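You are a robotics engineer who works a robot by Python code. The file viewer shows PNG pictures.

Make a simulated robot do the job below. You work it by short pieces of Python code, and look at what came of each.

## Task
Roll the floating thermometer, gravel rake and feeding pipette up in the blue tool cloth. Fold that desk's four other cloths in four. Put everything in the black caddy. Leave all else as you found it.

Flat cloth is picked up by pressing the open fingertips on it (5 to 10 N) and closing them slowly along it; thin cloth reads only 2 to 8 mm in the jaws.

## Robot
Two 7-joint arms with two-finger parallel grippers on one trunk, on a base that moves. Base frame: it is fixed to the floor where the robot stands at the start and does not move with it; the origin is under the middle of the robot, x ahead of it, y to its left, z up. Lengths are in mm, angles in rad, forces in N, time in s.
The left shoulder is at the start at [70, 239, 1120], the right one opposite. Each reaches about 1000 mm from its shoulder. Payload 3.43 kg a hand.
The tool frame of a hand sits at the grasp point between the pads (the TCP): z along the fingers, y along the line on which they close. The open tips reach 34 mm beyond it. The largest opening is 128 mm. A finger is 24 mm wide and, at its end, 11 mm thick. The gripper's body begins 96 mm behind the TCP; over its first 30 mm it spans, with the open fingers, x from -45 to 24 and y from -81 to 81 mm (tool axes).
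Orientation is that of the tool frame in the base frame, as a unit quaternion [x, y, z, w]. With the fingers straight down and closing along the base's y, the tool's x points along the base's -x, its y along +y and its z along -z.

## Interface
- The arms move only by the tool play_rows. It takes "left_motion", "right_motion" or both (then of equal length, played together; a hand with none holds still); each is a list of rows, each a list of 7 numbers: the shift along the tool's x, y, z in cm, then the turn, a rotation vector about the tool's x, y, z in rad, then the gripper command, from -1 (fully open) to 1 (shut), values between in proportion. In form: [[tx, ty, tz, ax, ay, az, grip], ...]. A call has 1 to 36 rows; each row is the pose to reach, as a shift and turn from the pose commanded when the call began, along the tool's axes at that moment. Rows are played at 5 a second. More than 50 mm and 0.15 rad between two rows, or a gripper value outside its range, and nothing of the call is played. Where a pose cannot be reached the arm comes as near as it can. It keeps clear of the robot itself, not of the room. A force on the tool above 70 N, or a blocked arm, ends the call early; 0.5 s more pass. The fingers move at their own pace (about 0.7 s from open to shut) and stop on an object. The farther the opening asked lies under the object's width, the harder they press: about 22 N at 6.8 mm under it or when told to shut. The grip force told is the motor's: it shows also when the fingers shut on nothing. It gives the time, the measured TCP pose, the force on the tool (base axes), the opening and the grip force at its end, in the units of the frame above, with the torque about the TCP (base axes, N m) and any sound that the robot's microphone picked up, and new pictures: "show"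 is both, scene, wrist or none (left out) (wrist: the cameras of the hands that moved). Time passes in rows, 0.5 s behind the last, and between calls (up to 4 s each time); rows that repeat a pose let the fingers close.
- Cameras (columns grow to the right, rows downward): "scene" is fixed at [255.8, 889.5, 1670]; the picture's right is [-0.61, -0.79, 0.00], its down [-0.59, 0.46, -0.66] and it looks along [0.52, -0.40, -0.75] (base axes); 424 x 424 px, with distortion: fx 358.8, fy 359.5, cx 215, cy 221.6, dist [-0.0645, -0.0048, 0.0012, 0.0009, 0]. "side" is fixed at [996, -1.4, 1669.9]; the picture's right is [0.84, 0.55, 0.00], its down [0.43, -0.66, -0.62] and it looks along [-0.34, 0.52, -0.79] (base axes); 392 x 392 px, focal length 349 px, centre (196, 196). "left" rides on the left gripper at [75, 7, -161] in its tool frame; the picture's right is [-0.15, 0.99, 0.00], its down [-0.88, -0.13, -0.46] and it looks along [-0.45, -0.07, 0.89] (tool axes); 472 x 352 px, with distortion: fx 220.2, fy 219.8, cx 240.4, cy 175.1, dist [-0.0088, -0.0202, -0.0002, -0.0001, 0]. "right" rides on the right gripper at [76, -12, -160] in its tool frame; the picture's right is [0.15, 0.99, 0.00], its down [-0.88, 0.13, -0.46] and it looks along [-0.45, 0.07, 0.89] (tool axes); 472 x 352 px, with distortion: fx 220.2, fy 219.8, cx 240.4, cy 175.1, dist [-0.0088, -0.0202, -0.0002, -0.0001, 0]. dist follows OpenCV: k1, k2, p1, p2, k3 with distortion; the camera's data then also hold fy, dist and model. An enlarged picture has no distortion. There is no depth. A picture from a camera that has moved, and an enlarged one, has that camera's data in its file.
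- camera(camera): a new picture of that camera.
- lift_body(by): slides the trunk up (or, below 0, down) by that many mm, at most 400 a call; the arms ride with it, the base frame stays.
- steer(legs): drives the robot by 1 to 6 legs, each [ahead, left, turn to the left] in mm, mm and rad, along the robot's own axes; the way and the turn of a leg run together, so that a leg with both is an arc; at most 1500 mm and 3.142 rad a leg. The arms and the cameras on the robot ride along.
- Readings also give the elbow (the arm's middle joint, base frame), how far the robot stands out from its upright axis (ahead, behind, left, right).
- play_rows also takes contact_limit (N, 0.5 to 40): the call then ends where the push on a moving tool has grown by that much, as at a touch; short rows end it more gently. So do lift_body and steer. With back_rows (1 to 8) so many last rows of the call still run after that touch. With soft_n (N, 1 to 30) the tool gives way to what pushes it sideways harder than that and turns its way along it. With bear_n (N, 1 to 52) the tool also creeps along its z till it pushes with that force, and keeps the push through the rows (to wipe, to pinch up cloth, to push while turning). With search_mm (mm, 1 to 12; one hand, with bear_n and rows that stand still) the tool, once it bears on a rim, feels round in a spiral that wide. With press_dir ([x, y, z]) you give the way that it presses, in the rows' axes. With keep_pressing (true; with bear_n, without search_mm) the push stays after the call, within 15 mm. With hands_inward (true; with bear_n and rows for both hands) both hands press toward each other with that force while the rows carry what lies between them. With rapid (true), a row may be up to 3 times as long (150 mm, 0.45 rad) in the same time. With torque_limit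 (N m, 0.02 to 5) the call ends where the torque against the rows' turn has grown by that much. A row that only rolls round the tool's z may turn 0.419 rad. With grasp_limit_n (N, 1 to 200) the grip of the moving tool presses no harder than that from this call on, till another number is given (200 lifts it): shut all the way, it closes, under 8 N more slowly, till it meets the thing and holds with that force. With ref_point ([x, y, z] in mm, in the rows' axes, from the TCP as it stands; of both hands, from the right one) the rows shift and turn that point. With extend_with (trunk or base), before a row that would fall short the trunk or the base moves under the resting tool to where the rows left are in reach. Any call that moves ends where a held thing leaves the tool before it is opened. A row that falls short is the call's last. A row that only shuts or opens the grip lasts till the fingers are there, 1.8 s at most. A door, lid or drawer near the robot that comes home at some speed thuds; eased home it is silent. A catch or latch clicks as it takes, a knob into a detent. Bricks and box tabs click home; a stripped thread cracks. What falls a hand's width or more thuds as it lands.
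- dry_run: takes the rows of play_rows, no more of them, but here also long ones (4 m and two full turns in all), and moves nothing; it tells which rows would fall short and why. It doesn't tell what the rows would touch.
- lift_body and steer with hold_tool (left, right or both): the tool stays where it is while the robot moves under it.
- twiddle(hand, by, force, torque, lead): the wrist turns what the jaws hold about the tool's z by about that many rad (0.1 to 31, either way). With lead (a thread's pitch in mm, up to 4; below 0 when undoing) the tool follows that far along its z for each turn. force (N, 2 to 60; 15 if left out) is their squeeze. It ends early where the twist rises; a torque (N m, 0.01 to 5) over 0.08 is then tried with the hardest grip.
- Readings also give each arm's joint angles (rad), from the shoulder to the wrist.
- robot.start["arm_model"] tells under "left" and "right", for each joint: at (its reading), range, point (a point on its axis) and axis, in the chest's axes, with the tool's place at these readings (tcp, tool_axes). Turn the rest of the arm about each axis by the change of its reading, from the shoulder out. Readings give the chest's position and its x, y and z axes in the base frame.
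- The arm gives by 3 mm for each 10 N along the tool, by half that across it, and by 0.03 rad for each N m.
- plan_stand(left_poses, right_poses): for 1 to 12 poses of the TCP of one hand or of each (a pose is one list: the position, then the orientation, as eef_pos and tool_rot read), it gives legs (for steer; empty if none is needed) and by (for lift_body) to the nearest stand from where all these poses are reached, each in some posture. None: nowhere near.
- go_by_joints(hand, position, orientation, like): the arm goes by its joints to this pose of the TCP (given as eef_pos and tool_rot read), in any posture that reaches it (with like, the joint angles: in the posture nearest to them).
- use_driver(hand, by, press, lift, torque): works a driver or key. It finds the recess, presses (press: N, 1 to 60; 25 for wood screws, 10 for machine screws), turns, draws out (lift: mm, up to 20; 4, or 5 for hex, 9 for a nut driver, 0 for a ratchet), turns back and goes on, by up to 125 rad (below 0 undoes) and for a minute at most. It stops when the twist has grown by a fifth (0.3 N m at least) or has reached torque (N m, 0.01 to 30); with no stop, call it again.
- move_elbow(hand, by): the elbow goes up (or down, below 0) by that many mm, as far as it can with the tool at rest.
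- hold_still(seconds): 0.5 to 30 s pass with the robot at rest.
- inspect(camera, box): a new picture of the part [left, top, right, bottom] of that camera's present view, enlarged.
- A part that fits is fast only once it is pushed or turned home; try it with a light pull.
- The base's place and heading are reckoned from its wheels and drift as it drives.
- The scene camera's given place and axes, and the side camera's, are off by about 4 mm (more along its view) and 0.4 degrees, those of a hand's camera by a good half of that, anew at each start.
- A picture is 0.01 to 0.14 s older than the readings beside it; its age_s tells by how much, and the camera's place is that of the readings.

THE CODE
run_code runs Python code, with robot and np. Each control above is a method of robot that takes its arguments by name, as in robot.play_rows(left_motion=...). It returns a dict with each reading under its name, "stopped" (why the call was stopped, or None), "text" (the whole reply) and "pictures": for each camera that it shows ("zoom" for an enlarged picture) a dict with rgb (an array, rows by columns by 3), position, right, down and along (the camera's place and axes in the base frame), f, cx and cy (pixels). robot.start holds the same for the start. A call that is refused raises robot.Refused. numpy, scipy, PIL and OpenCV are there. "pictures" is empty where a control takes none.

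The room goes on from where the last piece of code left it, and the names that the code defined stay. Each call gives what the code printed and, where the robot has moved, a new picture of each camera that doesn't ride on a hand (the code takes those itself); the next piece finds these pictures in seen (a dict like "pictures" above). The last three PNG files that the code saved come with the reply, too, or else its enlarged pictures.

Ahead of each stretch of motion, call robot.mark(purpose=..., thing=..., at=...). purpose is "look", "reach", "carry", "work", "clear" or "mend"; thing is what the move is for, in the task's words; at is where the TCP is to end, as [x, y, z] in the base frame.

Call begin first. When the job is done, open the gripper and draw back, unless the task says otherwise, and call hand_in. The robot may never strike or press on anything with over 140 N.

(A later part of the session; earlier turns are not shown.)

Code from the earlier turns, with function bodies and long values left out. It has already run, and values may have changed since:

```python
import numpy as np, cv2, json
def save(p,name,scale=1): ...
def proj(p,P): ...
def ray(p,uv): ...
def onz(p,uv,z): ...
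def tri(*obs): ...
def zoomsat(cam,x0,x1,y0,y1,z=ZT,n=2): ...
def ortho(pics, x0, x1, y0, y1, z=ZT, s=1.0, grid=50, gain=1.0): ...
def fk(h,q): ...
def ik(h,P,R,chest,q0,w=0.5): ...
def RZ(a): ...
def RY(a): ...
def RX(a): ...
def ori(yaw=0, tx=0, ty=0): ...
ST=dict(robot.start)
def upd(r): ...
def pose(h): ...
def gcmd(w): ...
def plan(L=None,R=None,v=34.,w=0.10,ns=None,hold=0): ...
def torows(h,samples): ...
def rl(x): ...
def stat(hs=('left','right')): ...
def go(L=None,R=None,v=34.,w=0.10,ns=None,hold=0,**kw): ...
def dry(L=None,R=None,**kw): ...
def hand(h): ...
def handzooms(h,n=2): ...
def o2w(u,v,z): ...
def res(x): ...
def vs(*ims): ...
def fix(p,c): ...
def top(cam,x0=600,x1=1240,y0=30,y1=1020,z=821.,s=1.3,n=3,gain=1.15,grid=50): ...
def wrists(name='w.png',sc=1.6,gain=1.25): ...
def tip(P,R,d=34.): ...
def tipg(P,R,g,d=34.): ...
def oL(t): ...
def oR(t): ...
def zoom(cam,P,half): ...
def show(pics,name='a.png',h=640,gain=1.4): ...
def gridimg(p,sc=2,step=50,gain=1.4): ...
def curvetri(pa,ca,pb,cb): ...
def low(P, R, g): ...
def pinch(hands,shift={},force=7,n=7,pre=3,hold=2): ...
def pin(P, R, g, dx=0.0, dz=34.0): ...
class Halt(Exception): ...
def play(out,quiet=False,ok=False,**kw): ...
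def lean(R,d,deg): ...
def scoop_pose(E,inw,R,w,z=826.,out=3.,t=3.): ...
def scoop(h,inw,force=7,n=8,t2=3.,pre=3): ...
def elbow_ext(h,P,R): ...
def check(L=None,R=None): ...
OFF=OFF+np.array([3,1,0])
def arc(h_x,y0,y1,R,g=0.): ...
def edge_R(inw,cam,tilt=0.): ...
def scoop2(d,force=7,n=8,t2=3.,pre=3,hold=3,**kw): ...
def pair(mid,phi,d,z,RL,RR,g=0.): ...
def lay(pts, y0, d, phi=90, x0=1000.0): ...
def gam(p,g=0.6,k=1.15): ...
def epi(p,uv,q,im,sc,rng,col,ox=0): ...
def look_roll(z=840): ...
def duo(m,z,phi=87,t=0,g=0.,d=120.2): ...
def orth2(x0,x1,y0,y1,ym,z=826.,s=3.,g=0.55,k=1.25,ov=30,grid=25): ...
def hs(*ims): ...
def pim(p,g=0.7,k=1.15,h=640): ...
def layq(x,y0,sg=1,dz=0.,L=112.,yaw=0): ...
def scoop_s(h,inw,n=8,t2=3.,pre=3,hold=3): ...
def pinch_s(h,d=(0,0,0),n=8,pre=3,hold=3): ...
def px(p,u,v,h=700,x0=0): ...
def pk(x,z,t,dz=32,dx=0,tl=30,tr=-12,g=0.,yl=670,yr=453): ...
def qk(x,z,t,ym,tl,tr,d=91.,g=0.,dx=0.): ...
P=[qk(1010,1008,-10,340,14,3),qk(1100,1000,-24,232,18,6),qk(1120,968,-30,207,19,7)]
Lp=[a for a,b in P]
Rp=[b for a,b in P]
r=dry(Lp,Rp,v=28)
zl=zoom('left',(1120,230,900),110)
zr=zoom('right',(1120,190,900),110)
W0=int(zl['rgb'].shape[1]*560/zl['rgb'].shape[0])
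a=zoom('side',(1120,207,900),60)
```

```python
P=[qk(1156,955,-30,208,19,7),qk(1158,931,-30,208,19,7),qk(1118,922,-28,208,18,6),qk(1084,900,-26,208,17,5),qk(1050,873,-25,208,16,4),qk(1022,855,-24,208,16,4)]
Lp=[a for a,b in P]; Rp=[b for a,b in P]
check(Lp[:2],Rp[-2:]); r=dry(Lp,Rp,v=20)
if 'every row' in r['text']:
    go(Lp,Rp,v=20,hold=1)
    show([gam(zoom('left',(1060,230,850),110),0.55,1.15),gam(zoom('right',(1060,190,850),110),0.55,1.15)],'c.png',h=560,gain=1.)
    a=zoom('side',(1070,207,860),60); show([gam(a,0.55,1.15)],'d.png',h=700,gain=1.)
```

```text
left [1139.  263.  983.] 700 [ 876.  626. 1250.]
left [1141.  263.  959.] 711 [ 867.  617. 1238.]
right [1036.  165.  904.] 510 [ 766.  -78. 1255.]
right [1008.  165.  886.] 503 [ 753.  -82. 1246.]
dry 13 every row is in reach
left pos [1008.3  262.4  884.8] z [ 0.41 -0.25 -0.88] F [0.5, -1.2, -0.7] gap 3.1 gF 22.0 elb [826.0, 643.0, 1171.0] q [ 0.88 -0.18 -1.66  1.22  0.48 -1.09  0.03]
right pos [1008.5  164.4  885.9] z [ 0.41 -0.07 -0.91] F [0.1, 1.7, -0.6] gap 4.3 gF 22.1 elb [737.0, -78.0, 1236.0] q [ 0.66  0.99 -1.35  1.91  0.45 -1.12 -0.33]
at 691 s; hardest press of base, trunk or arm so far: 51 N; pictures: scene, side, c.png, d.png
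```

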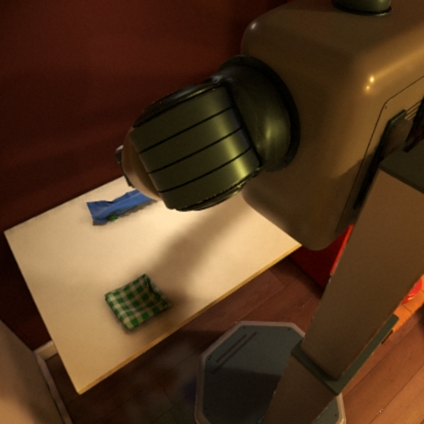

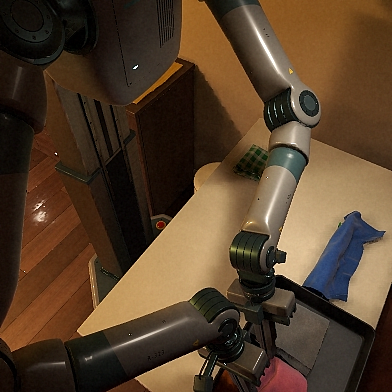

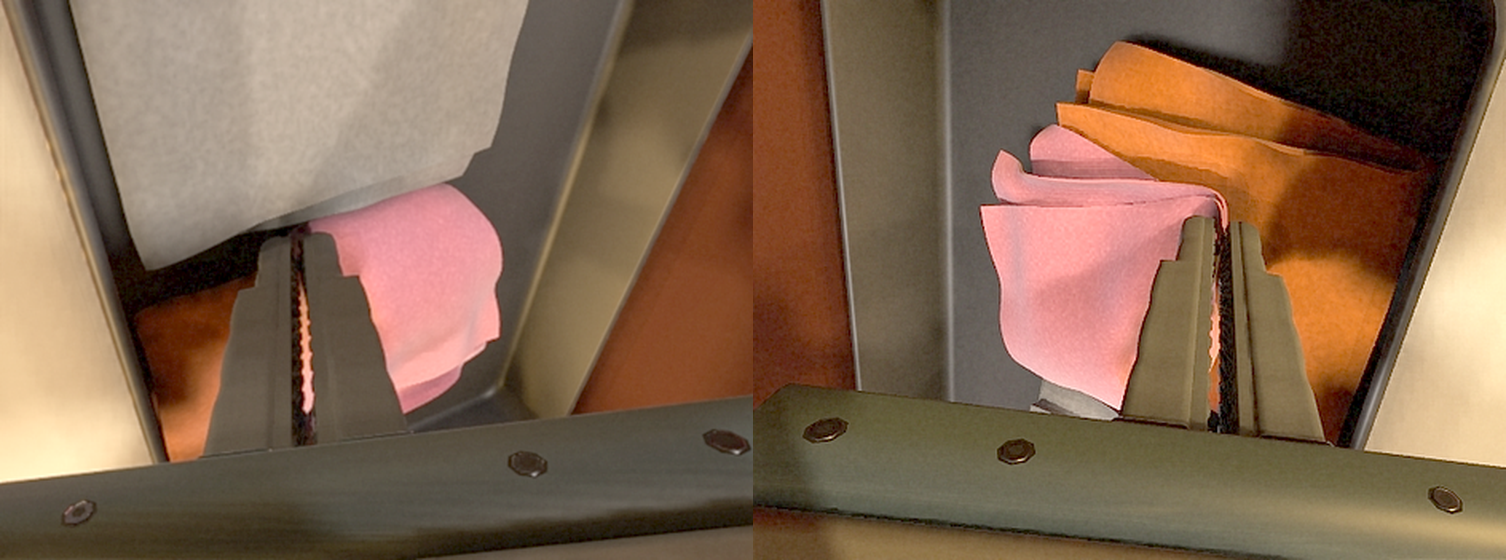

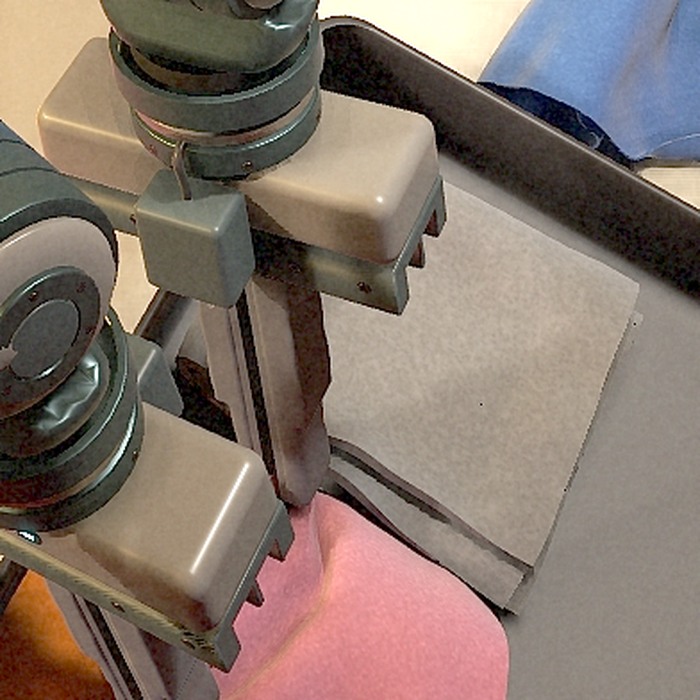

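```python
orth2(940,1200,90,320,208,z=845,s=3.,g=0.5,k=1.2,ov=70,grid=25).save('b.png')
show([gam(zoom('left',(1105,245,845),45),0.5,1.2),gam(zoom('right',(1110,160,845),55),0.5,1.2)],'c.png',h=560,gain=1.)
```

```text
at 691 s; hardest press of base, trunk or arm so far: 51 N; pictures: b.png, c.png
```

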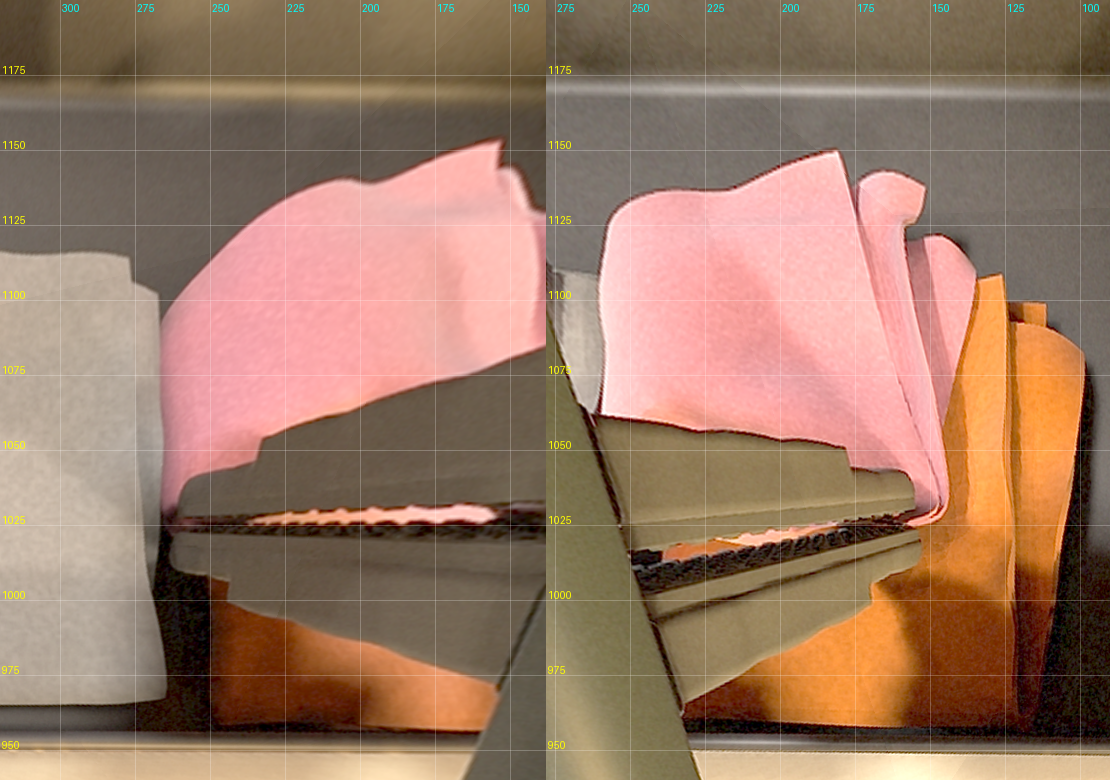

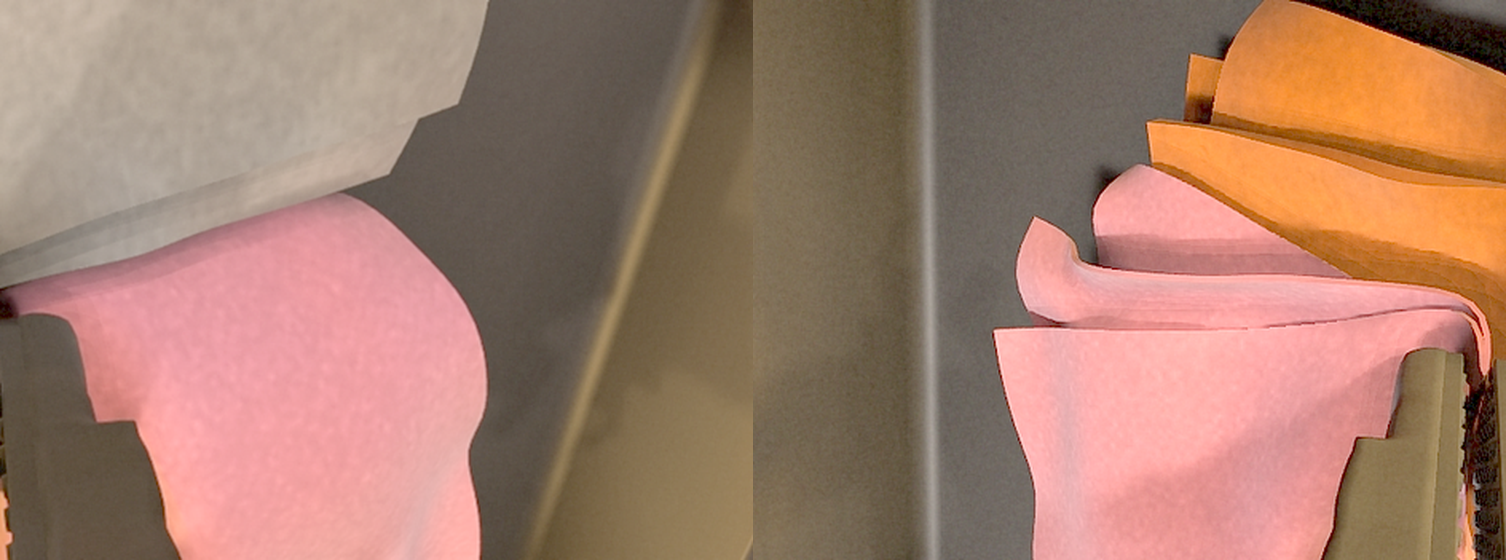

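```python
P=[qk(1026,905,-20,210,15,3),qk(1004,968,-8,212,14,2),qk(990,972,0,212,14,2),qk(992,948,0,212,14,2),qk(1030,924,-2,212,15,3),qk(1072,889,-8,212,17,5),qk(1106,854,-13,212,19,7)]
Lp=[a for a,b in P]; Rp=[b for a,b in P]
check(Lp[-3:],Rp); r=dry(Lp,Rp,v=20)
```

```text
left [1029.  266.  957.] 698 [ 878.  626. 1255.]
left [1067.  267.  921.] 719 [ 866.  614. 1238.]
left [1098.  268.  885.] 741 [ 850.  592. 1223.]
right [1014.  166.  937.] 484 [ 766.  -90. 1278.]
right [ 999.  168. 1002.] 474 [ 784.  -96. 1322.]
right [ 990.  168. 1006.] 492 [ 796.  -88. 1326.]
right [992. 168. 982.] 504 [ 797.  -83. 1313.]
right [1029.  168.  958.] 540 [ 813.  -64. 1299.]
right [1067.  169.  923.] 569 [ 822.  -44. 1277.]
right [1098.  171.  887.] 598 [ 829.  -22. 1253.]
dry 20 every row is in reach
at 691 s; hardest press of base, trunk or arm so far: 51 N; pictures: scene, side
```

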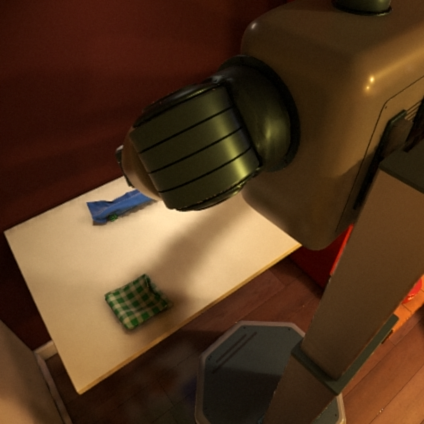

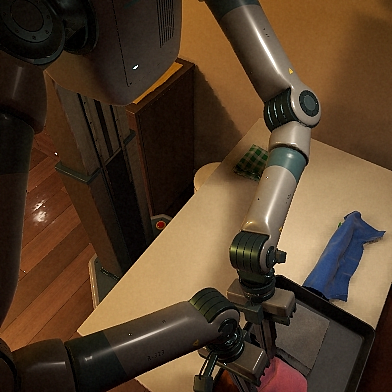

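```python
P=[qk(1028,905,-14,212,17,6),qk(1006,968,2,214,18,7),qk(993,972,8,214,18,7),qk(995,948,8,214,18,7),qk(1031,924,2,213,18,7),qk(1072,889,-7,212,18,7),qk(1106,854,-13,212,19,7)]
Lp=[a for a,b in P]; Rp=[b for a,b in P]
check(Lp[2:5],Rp[:4]); r=dry(Lp,Rp,v=20)
if 'every row' in r['text']:
    robot.mark(purpose='mend',thing='pink cloth, folded',at=[1098,220,886])
    go(Lp,Rp,v=20,hold=1)
    orth2(940,1200,90,320,208,z=848,s=3.,g=0.5,k=1.2,ov=70,grid=25).save('b.png')
    show([gam(zoom('left',(1050,230,850),110),0.55,1.15),gam(zoom('right',(1050,190,850),110),0.55,1.15)],'c.png',h=560,gain=1.)
```

```text
left [ 998.  270. 1004.] 683 [ 894.  647. 1281.]
left [1000.  270.  980.] 693 [ 887.  640. 1267.]
left [1032.  269.  956.] 706 [ 880.  629. 1258.]
right [1020.  170.  938.] 502 [ 789.  -74. 1278.]
right [1007.  173. 1002.] 515 [ 822.  -64. 1318.]
right [ 998.  173. 1005.] 529 [ 829.  -58. 1320.]
right [1000.  173.  981.] 540 [ 829.  -52. 1306.]
dry 20 every row is in reach
left pos [1098.8  268.5  885.6] z [ 0.23 -0.31 -0.92] F [-0.4, -1.2, -0.7] gap 3.1 gF 22.1 elb [840.0, 595.0, 1210.0] q [ 0.96 -0.3  -1.48  0.72  0.95 -0.92 -0.55]
right pos [1098.5  170.2  886.8] z [ 0.22 -0.11 -0.97] F [0.2, 1.7, -0.3] gap 4.0 gF 21.6 elb [811.0, -19.0, 1234.0] q [ 0.86  0.81 -1.34  1.55  0.82 -1.21 -0.65]
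at 696 s; hardest press of base, trunk or arm so far: 51 N; pictures: scene, side, b.png, c.png
```

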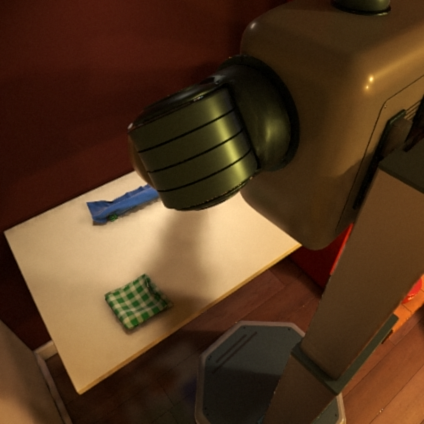

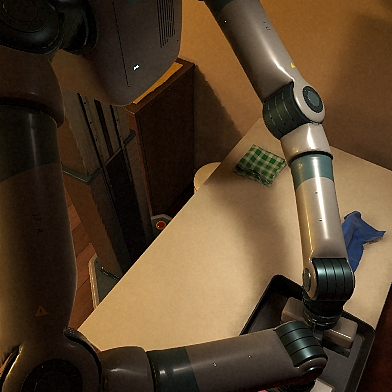

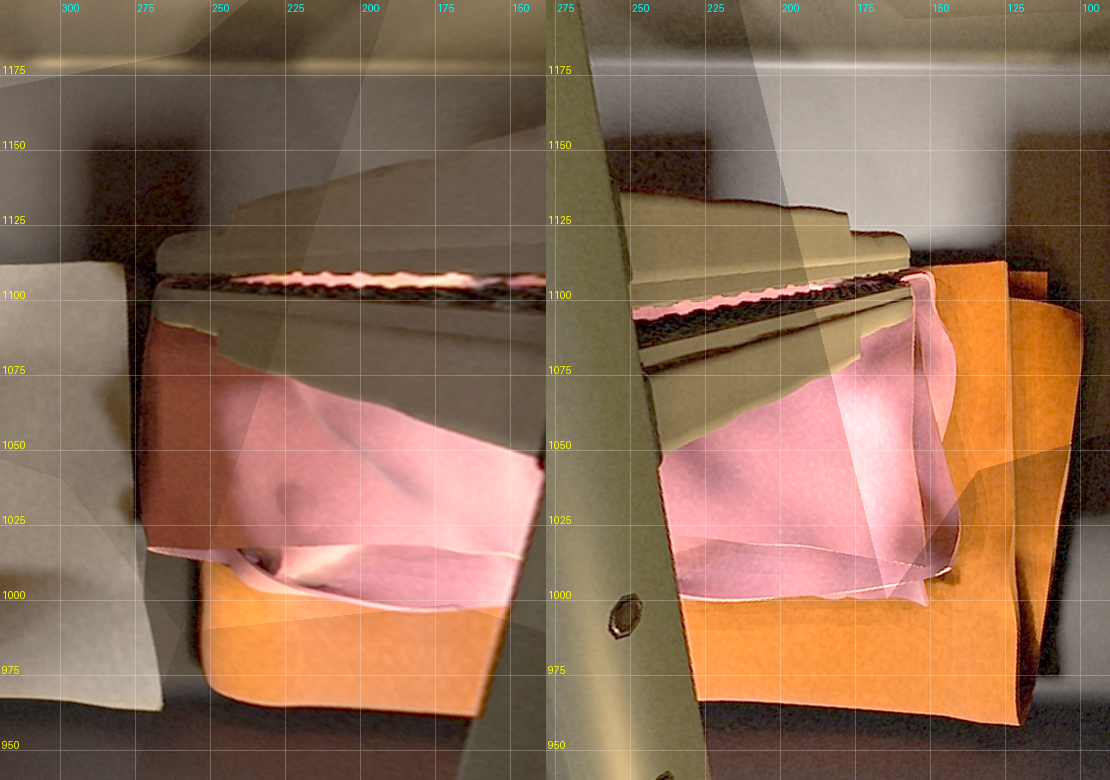

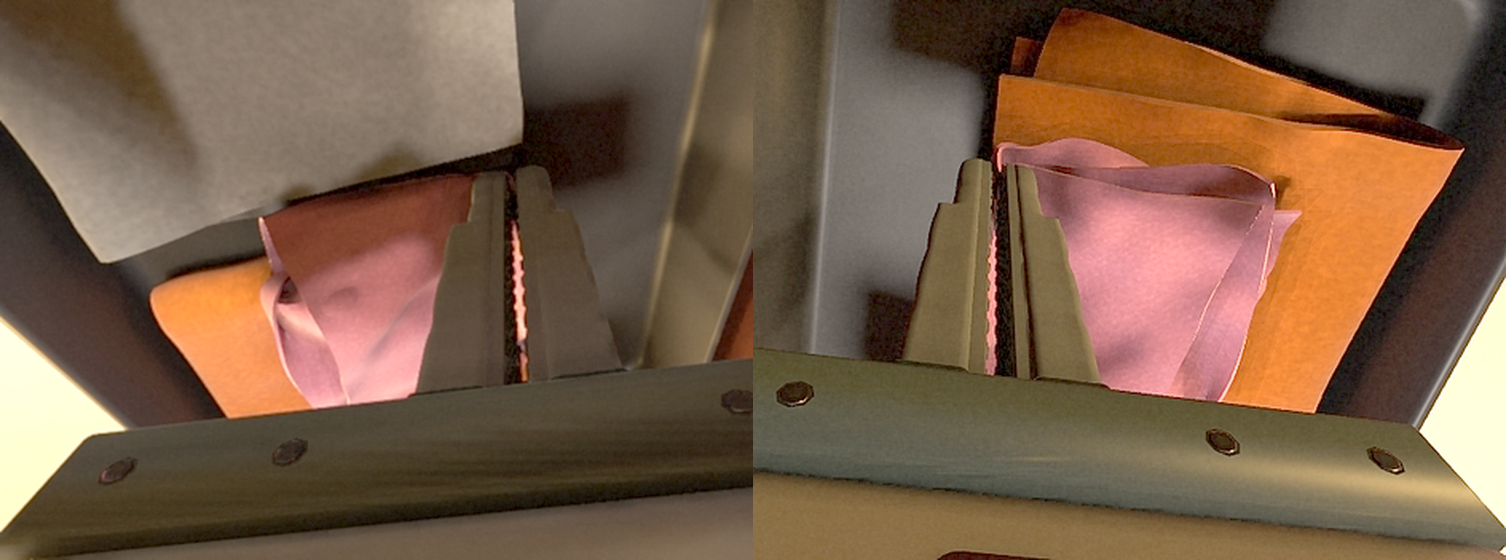

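```python
robot.mark(purpose='clear',thing='pink cloth, folded',at=[1020,380,1010])
P=[qk(1107,853,-13,212,19,7,g=16),qk(1124,856,-17,212,19,7,g=16),qk(1112,925,-15,218,18,6,g=22),qk(1020,975,-6,385,12,0,d=110,g=34)]
Lp=[a for a,b in P]; Rp=[b for a,b in P]
r=dry(Lp,Rp,ns=[3,2,0,0])
if 'every row' in r['text']:
    go(Lp,Rp,ns=[3,2,0,0])
    zr=[dict(gam(p,0.5,1.2),rgb=gam(p,0.5,1.2)['rgb'].astype(np.uint8)) for p in handzooms('right')]
    hs(ortho(zr,940,1200,80,330,848,2.6,grid=25),top('side',640,860,660,880,z=828,s=3.,grid=25)).save('b.png')
    show([gam(zoom('right',(1060,210,850),70),0.55,1.15),gam(zoom('scene',(742,770,830),34),0.6,1.15)],'c.png',h=600,gain=1.)
```

```text
dry 14 every row is in reach
left pos [1016.6  448.1 1007.6] z [ 0.1  -0.21 -0.97] F [-0.4, 0.0, -1.2] gap 34.4 gF 0.1 elb [874.0, 817.0, 1250.0] q [ 1.11  0.22 -1.48  1.65  1.06 -1.35 -0.24]
right pos [1017.   330.8 1007.4] z [ 0.1  -0.   -0.99] F [0.0, 0.1, -0.9] gap 33.8 gF 0.1 elb [854.0, 22.0, 1246.0] q [ 0.96  0.7  -1.29  1.93  1.   -1.58 -0.32]
at 700 s; hardest press of base, trunk or arm so far: 51 N; pictures: scene, side, b.png, c.png
```

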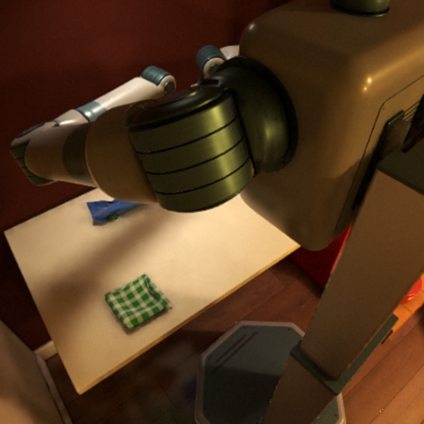

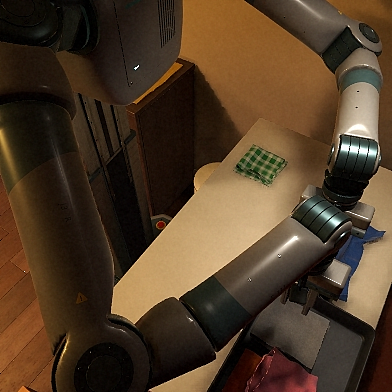

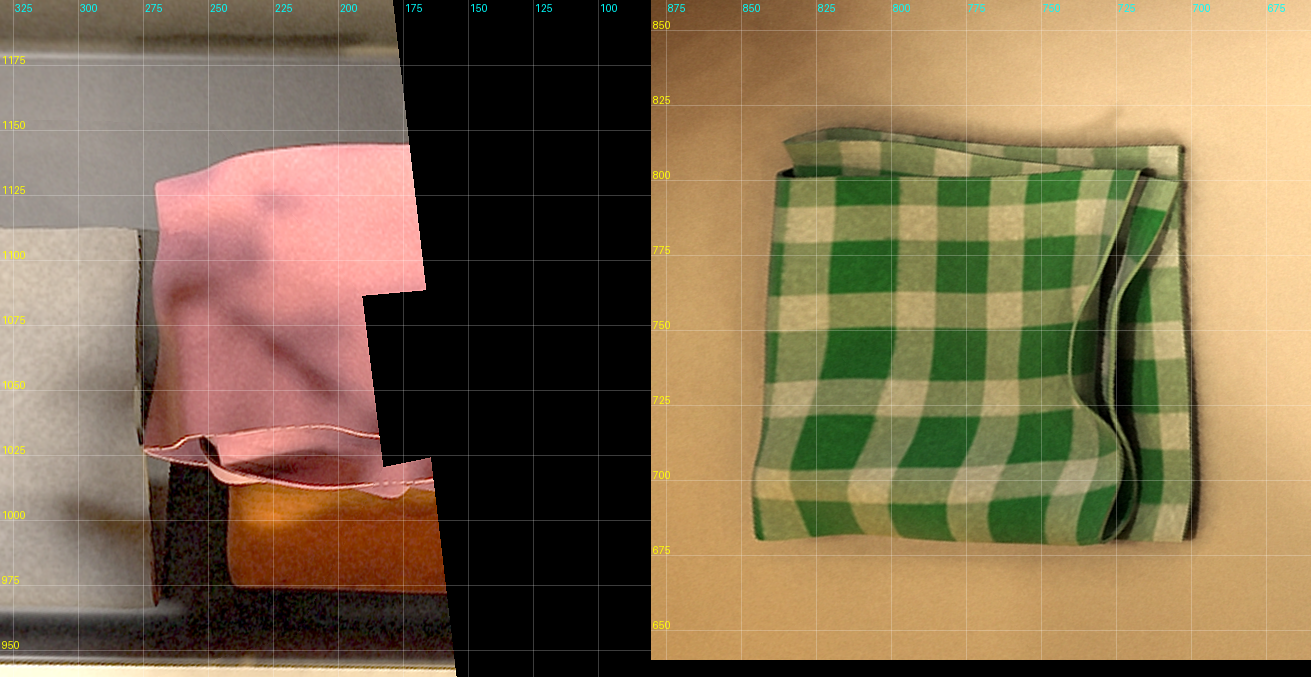

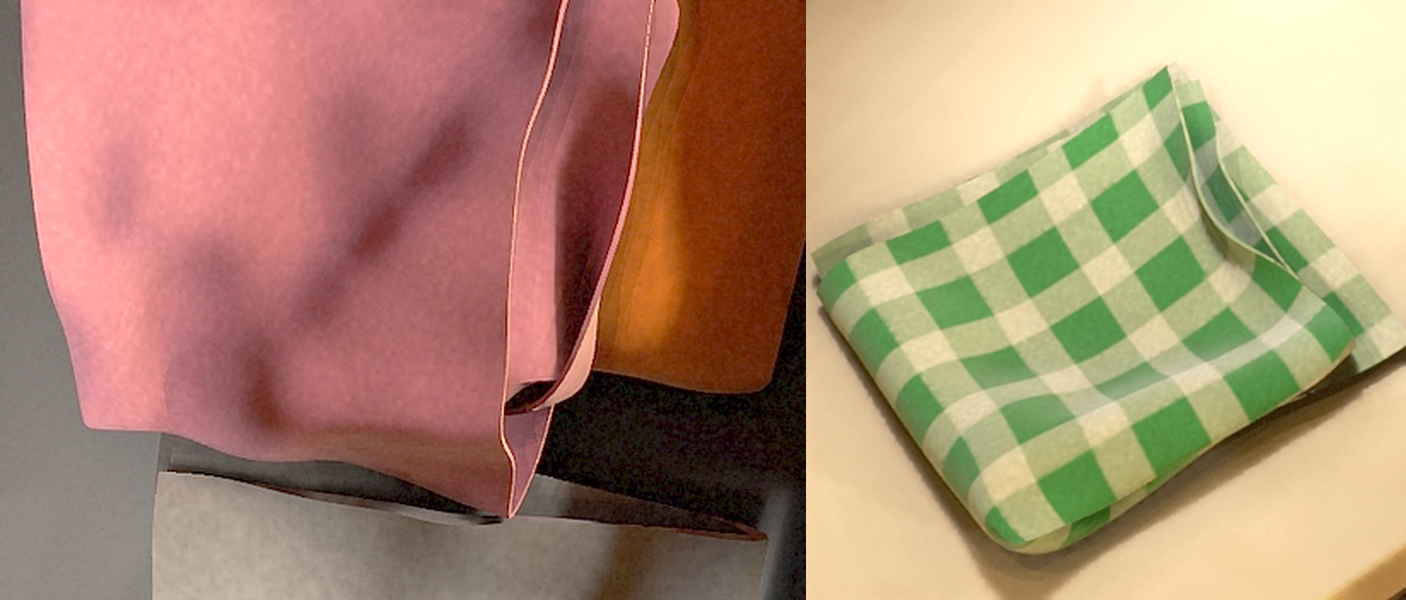

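```python
print([k for k in ST if not k.startswith(('left','right'))]); 
for k in ST:
    if 'robot' in k or 'base' in k: print(k,ST[k])
print(OFF)
```

```text
['stopped', 'text', 'clock', 'trunk travel left (down, up)', 'robot x, y, heading', 'stands out', 'chest position', 'chest axes', 'pictures', 'arm_model', 'stopped in row 9 (left hand)', 'stopped in row 11 (left hand)', 'stopped in row 4 (left hand)', 'stopped in row 10 (right hand)', 'the right forearm leant on something, up to 54 N', 'hardest press of base, trunk or arm so far', 'the right forearm leant on something, up to 28 N', 'stopped in row 9 (right hand)', 'stopped in row 6 (left hand)']
robot x, y, heading [448.1, 476.4, 0.089]
hardest press of base, trunk or arm so far 51 N
[1.33  2.522 0.002]
at 700 s; hardest press of base, trunk or arm so far: 51 N; pictures: none, as the robot has not moved
```

```python
def leg_to(x,y,h):
    x0,y0,h0=ST['robot x, y, heading']; th=h-h0; a=h0+th/2; d=np.array([x-x0,y-y0]); s=np.sinc(th/2/np.pi)
    return [round(float((d[0]*np.cos(a)+d[1]*np.sin(a))/s),1),round(float((-d[0]*np.sin(a)+d[1]*np.cos(a))/s),1),round(float(th),3)]
spL=scoop_pose((678,825),(1,0),ori(-90,0,5),40,z=828,out=6,t=6)
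spR=scoop_pose((678,730),(1,0),ori(90,0,-6),40,z=828,out=6,t=6)
robot.mark(purpose='reach',thing='green checked cloth, folded',at=list((spL[0]+spR[0])/2))
lg=leg_to(322,428,0.254); print(lg)
r=upd(robot.steer(legs=[lg])); print(r['stopped'],ST['robot x, y, heading']); stat()
Lp=[tipg((770,690,945),ori(-90,-5,7),40),(spL[0]+[0,2,52],spL[1],40)]
Rp=[tipg((776,585,945),ori(90,-5,-5),40),(spR[0]+[0,-2,52],spR[1],40)]
check(Lp+[spL],Rp+[spR]); r=dry(Lp+[spL],Rp+[spR])
```

```text
[-132.7, -26.2, 0.165]
None [325.8, 433.9, 0.251]
left pos [ 890.1  491.9 1007.3] z [ 0.14 -0.19 -0.97] F [-0.4, -0.2, -0.9] gap 34.4 gF 0.1 elb [689.0, 833.0, 1250.0] q [ 1.11  0.22 -1.48  1.64  1.06 -1.35 -0.24]
right pos [ 908.8  377.4 1007.7] z [ 0.1   0.01 -0.99] F [-0.3, 0.0, -1.5] gap 33.8 gF 0.1 elb [797.0, 46.0, 1246.0] q [ 0.96  0.69 -1.29  1.93  1.   -1.58 -0.32]
left [767. 694. 979.] 469 [ 582. 1004. 1303.]
left [688. 830. 914.] 470 [ 471. 1068. 1320.]
left [688. 828. 862.] 503 [ 479. 1055. 1290.]
right [773. 582. 979.] 509 [ 799.  228. 1178.]
right [688. 724. 914.] 603 [ 691.  365. 1110.]
right [688. 726. 862.] 632 [ 665.  364. 1093.]
dry 16 every row is in reach
at 703 s; hardest press of base, trunk or arm so far: 51 N; pictures: scene, side
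```

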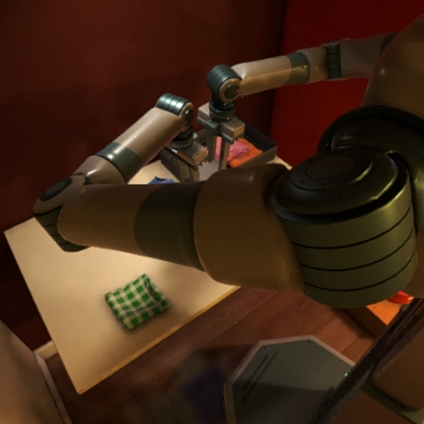

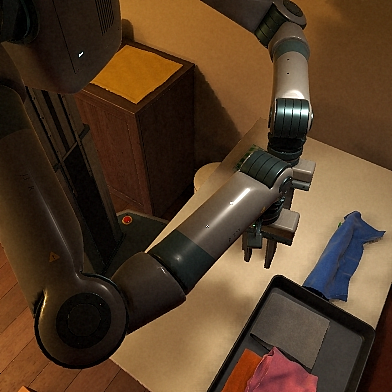

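```python
go(Lp,Rp)
orth2(640,780,680,860,778,z=834,s=4.,g=0.6,k=1.15,grid=20).save('b.png')
wrists()
```

```text
left pos [688.2 829.5 914.1] z [ 0.11 -0.09 -0.99] F [0.3, 0.2, -1.0] gap 40.3 gF 0.0 elb [441.0, 1067.0, 1285.0] q [ 0.92  1.02 -1.61  2.03  0.95 -1.08 -0.69]
right pos [688.8 724.2 913.7] z [ 0.11  0.1  -0.99] F [-0.3, 0.7, -0.9] gap 39.7 gF 0.0 elb [720.0, 365.0, 1136.0] q [ 0.77 -0.11 -1.49  1.54  0.64 -1.6   0.23]
at 707 s; hardest press of base, trunk or arm so far: 51 N; pictures: scene, side, b.png, w.png
```

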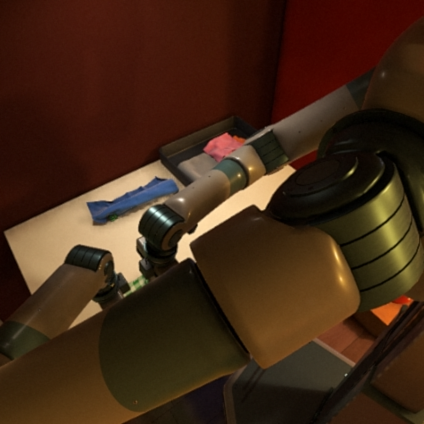

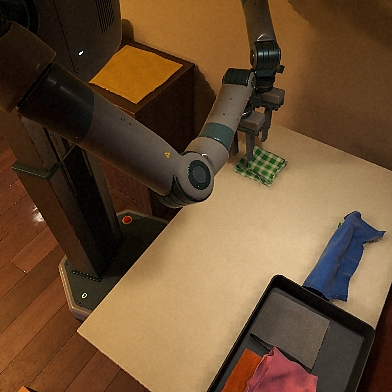

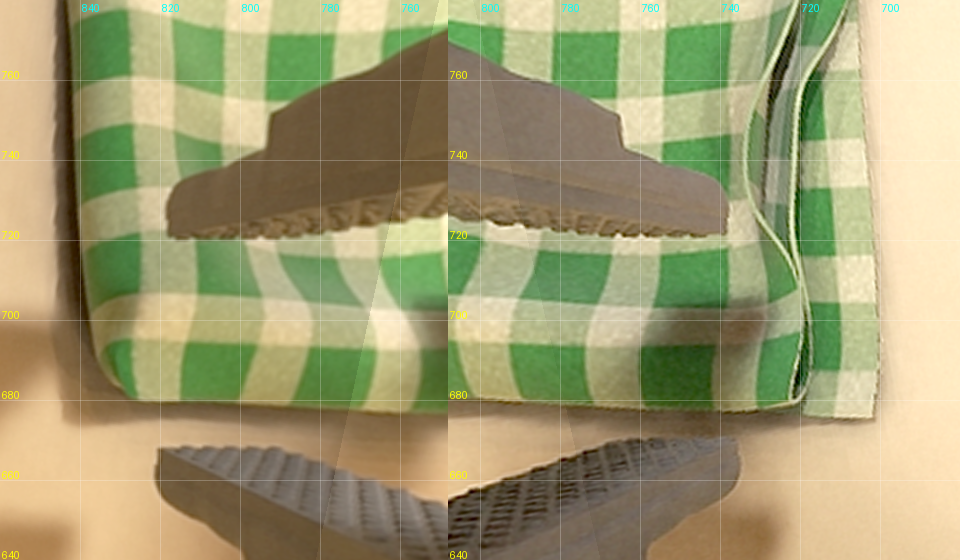

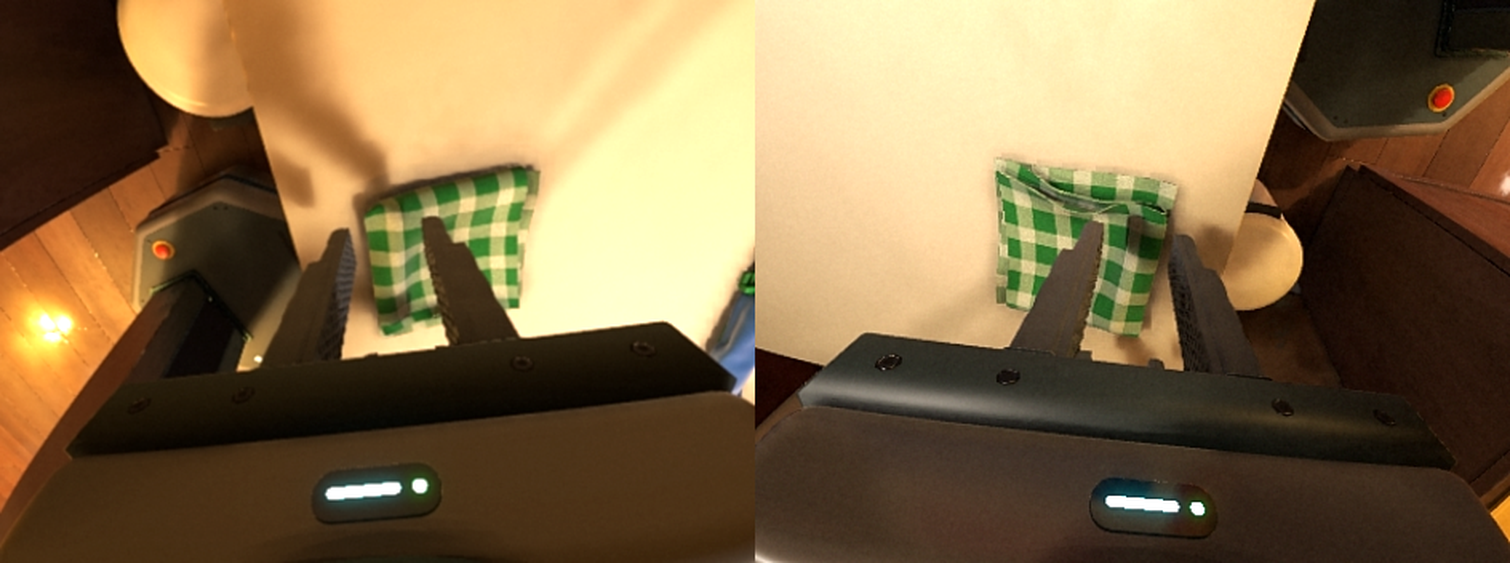

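```python
spL=scoop_pose((678,822),(1,0),ori(-90,0,5),42,z=828,out=6,t=6)
spR=scoop_pose((676,730),(1,0),ori(90,0,-6),42,z=828,out=6,t=6)
go([(spL[0]+[0,0,16],spL[1],42),spL],[(spR[0]+[0,0,16],spR[1],42),spR],ns=[2,2],quiet=True)
scoop2({'left':(1,0),'right':(1,0)},force=7,t2=2)
show([gam(zoom('left',(712,822,830),70),0.6,1.1),gam(zoom('right',(712,730,830),70),0.6,1.1)],'c.png',h=560,gain=1.)
```

```text
left pos [707.5 823.6 856.6] z [ 0.14 -0.09 -0.99] F [-1.8, -1.5, 6.7] gap 9.3 gF 19.7 elb [459.0, 1048.0, 1254.0] q [ 0.87  0.94 -1.64  1.87  0.87 -0.97 -0.7 ]
right pos [705.  728.6 857.5] z [ 0.14  0.11 -0.98] F [-1.8, 2.1, 5.5] gap 7.1 gF 10.5 elb [706.0, 365.0, 1124.0] q [ 0.73 -0.12 -1.52  1.38  0.57 -1.46  0.17]
at 711 s; hardest press of base, trunk or arm so far: 51 N; pictures: scene, side, c.png
```

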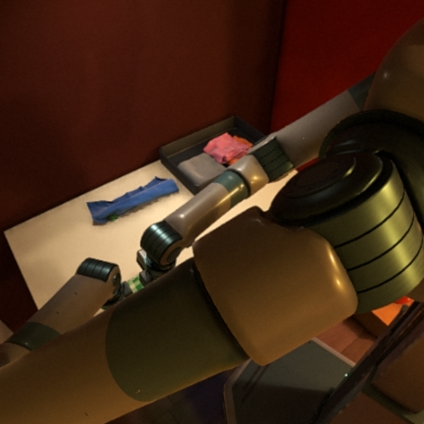

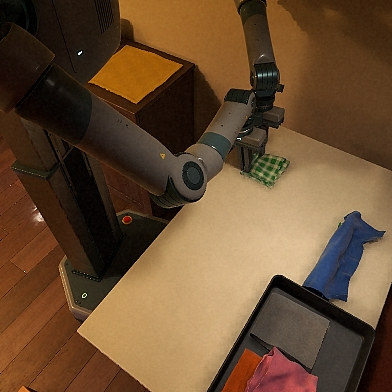

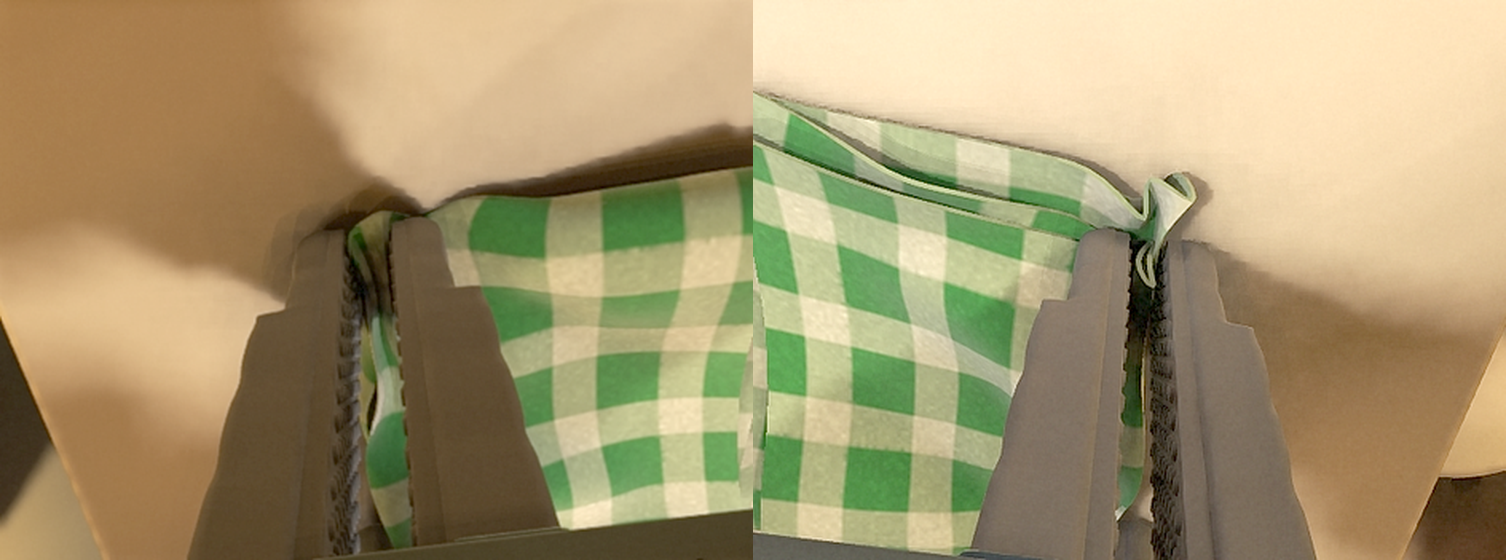

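```python
robot.mark(purpose='carry',thing='green checked cloth, folded',at=[1005,345,885])
P=[qk(718,862,-6,775,5,-6,d=92,dx=-2),qk(738,935,-4,760,5,-6,d=93,dx=-2),qk(790,1005,-2,660,6,-5,d=93),qk(858,1012,0,520,7,-4,d=93,dx=14)]
Lp=[a for a,b in P]; Rp=[b for a,b in P]
Lp[-1]=(Lp[-1][0],RZ(9)@Lp[-1][1],0); Rp[-1]=(Rp[-1][0],RZ(9)@Rp[-1][1],0)
check(Lp,Rp); r=dry(Lp,Rp,v=26)
if 'every row' in r['text']:
    go(Lp,Rp,v=26,quiet=True)
    lg=leg_to(482,470,0.06); print(lg)
    r=upd(robot.steer(legs=[lg])); print(r['stopped'],ST['robot x, y, heading']); stat()
    m=(pose('left')[0]+pose('right')[0])/2
    show([gam(zoom('left',m+[0,20,-110],110),0.6,1.1),gam(zoom('right',m+[0,-20,-110],110),0.6,1.1)],'c.png',h=560,gain=1.)
```

```text
left [715. 824. 896.] 500 [ 491. 1056. 1302.]
left [737. 809. 969.] 477 [ 507. 1058. 1332.]
left [ 789.  710. 1039.] 480 [ 593. 1008. 1342.]
left [ 851.  571. 1046.] 543 [ 689.  894. 1328.]
right [713. 725. 896.] 622 [ 698.  363. 1117.]
right [735. 710. 969.] 589 [ 758.  351. 1168.]
right [ 789.  611. 1039.] 525 [ 835.  257. 1247.]
right [ 865.  471. 1046.] 505 [ 843.  118. 1290.]
dry 18 every row is in reach
[160.1, 11.5, -0.191]
None [477.1, 459.6, 0.056]
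left pos [1022.9  497.1 1040.1] z [-0.   -0.12 -0.99] F [-0.6, -3.9, -1.8] gap 4.0 gF 21.7 elb [912.0, 847.0, 1285.0] q [ 1.19  0.35 -1.49  1.77  1.23 -1.47 -0.26]
right pos [1016.3  398.1 1043.3] z [ 0.    0.07 -1.  ] F [0.7, 3.8, -0.4] gap 4.3 gF 4.4 elb [902.0, 64.0, 1236.0] q [ 1.    0.51 -1.24  1.92  1.12 -1.68 -0.2 ]
at 718 s; hardest press of base, trunk or arm so far: 51 N; pictures: scene, side, c.png
```

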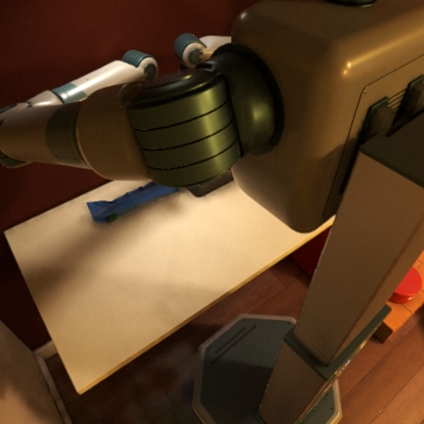

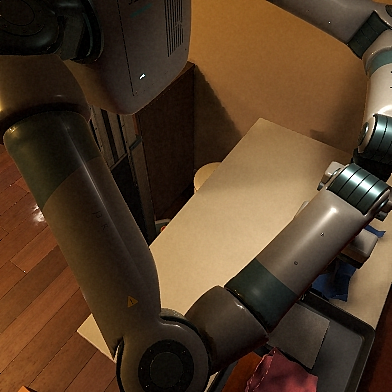

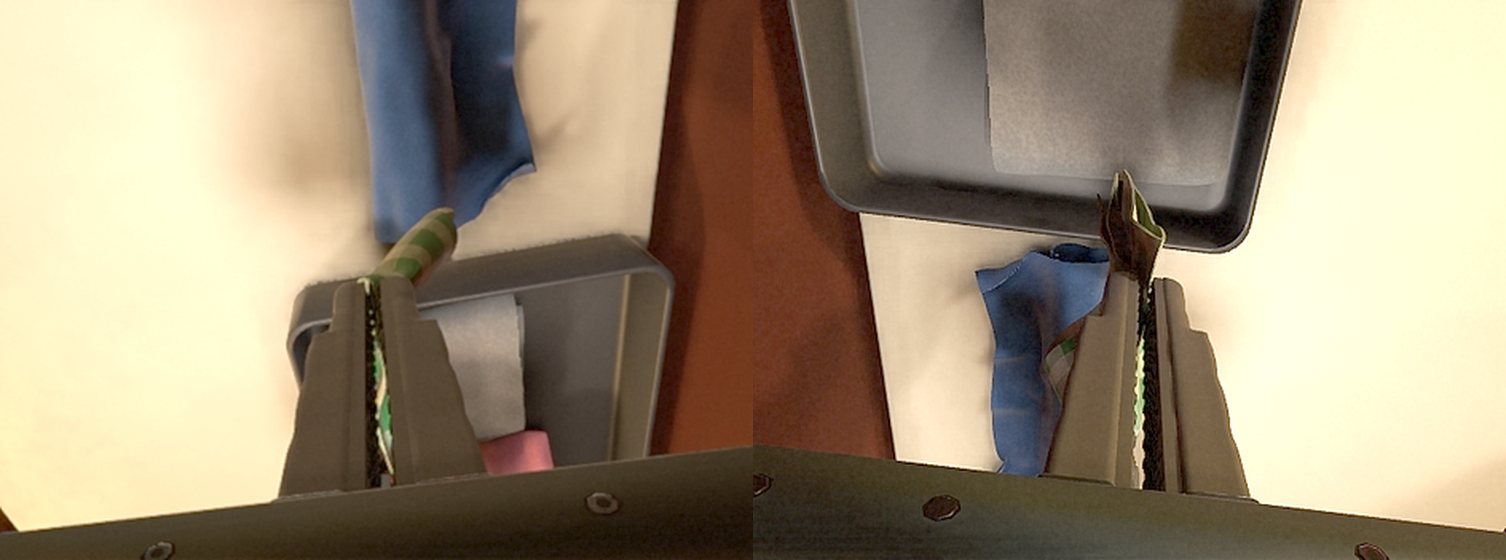

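```python
zr=[dict(gam(p,0.5,1.2),rgb=gam(p,0.5,1.2)['rgb'].astype(np.uint8)) for p in handzooms('right')]
zl=[dict(gam(p,0.5,1.2),rgb=gam(p,0.5,1.2)['rgb'].astype(np.uint8)) for p in handzooms('left')]
hs(ortho(zr,925,1225,230,450,878,2.4,grid=25),ortho(zr,925,1225,230,450,840,2.4,grid=25),ortho(zl,925,1225,230,450,878,2.4,grid=25)).save('b.png')
```

```text
at 718 s; hardest press of base, trunk or arm so far: 51 N; pictures: b.png
```

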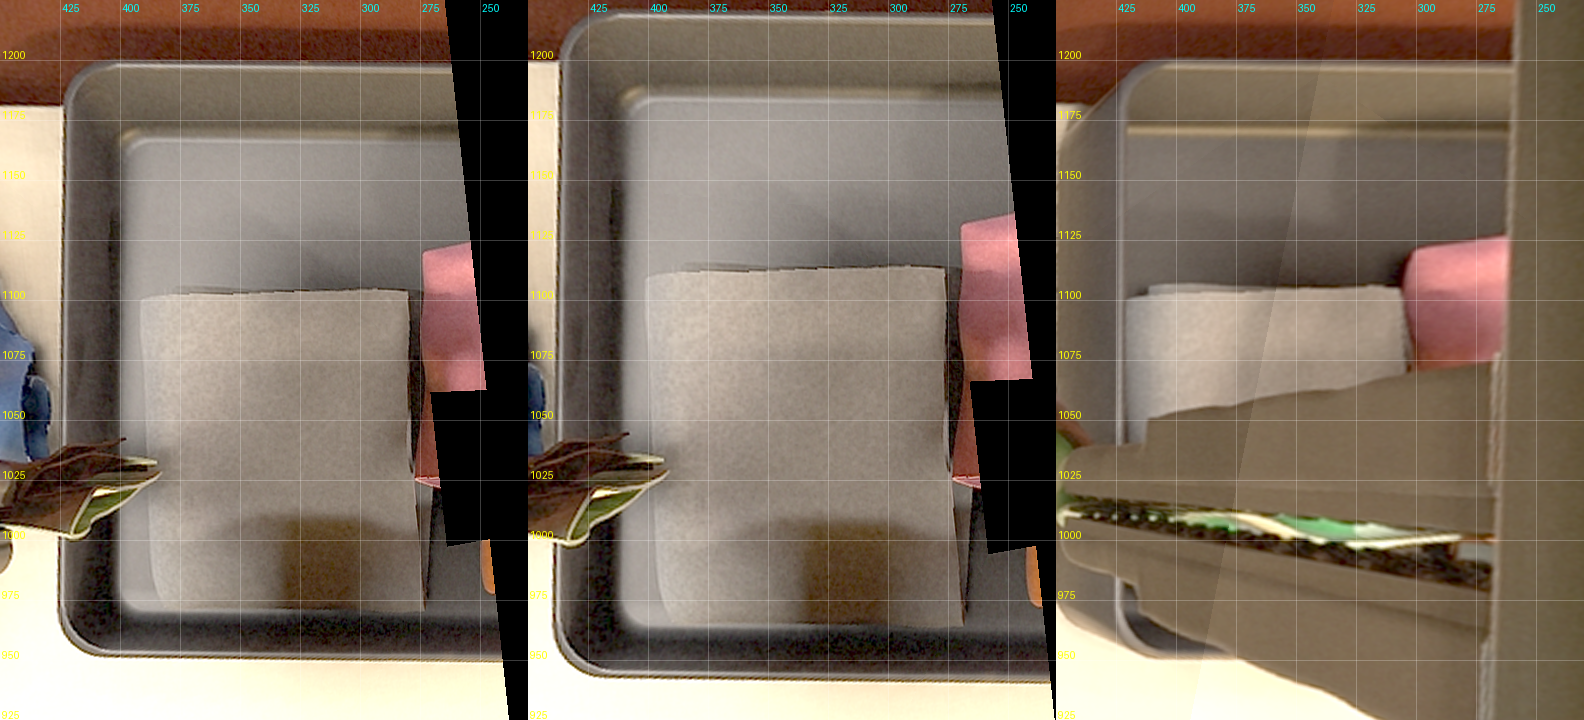

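```python
P=[qk(1090,1002,-6,372,7,-4,d=90),qk(1122,972,-8,343,7,-4,d=90),qk(1116,946,-10,342,7,-4,d=90),qk(1082,920,-14,342,7,-4,d=90),qk(1046,886,-20,342,7,-4,d=90),qk(1010,855,-24,342,7,-4,d=90)]
Lp=[a for a,b in P]; Rp=[b for a,b in P]
check(Lp[1:3],Rp[-2:]); r=dry(Lp,Rp,v=22)
if 'every row' in r['text']:
    go(Lp,Rp,v=22,hold=1)
    orth2(940,1200,230,440,342,z=848,s=3.,g=0.5,k=1.2,ov=70,grid=25).save('b.png')
    show([gam(zoom('left',(1050,370,850),110),0.55,1.15),gam(zoom('right',(1050,310,850),110),0.55,1.15)],'c.png',h=560,gain=1.)
```

```text
left [1117.  392. 1005.] 647 [ 942.  723. 1290.]
left [1110.  391.  979.] 644 [ 933.  723. 1268.]
right [1034.  295.  918.] 493 [ 840.  -27. 1226.]
right [996. 295. 886.] 478 [ 807.  -32. 1194.]
dry 19 every row is in reach
left pos [994.8 392.4 886.6] z [ 0.41 -0.12 -0.91] F [0.7, -2.2, -0.6] gap 4.0 gF 22.0 elb [873.0, 750.0, 1176.0] q [ 0.92  0.13 -1.74  1.65  0.47 -1.31  0.13]
right pos [994.9 295.9 886.9] z [ 0.41  0.07 -0.91] F [0.1, 2.1, -1.2] gap 4.3 gF 4.1 elb [773.0, -28.0, 1168.0] q [ 0.61  0.75 -1.33  2.    0.36 -1.27 -0.2 ]
at 724 s; hardest press of base, trunk or arm so far: 51 N; pictures: scene, side, b.png, c.png
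```

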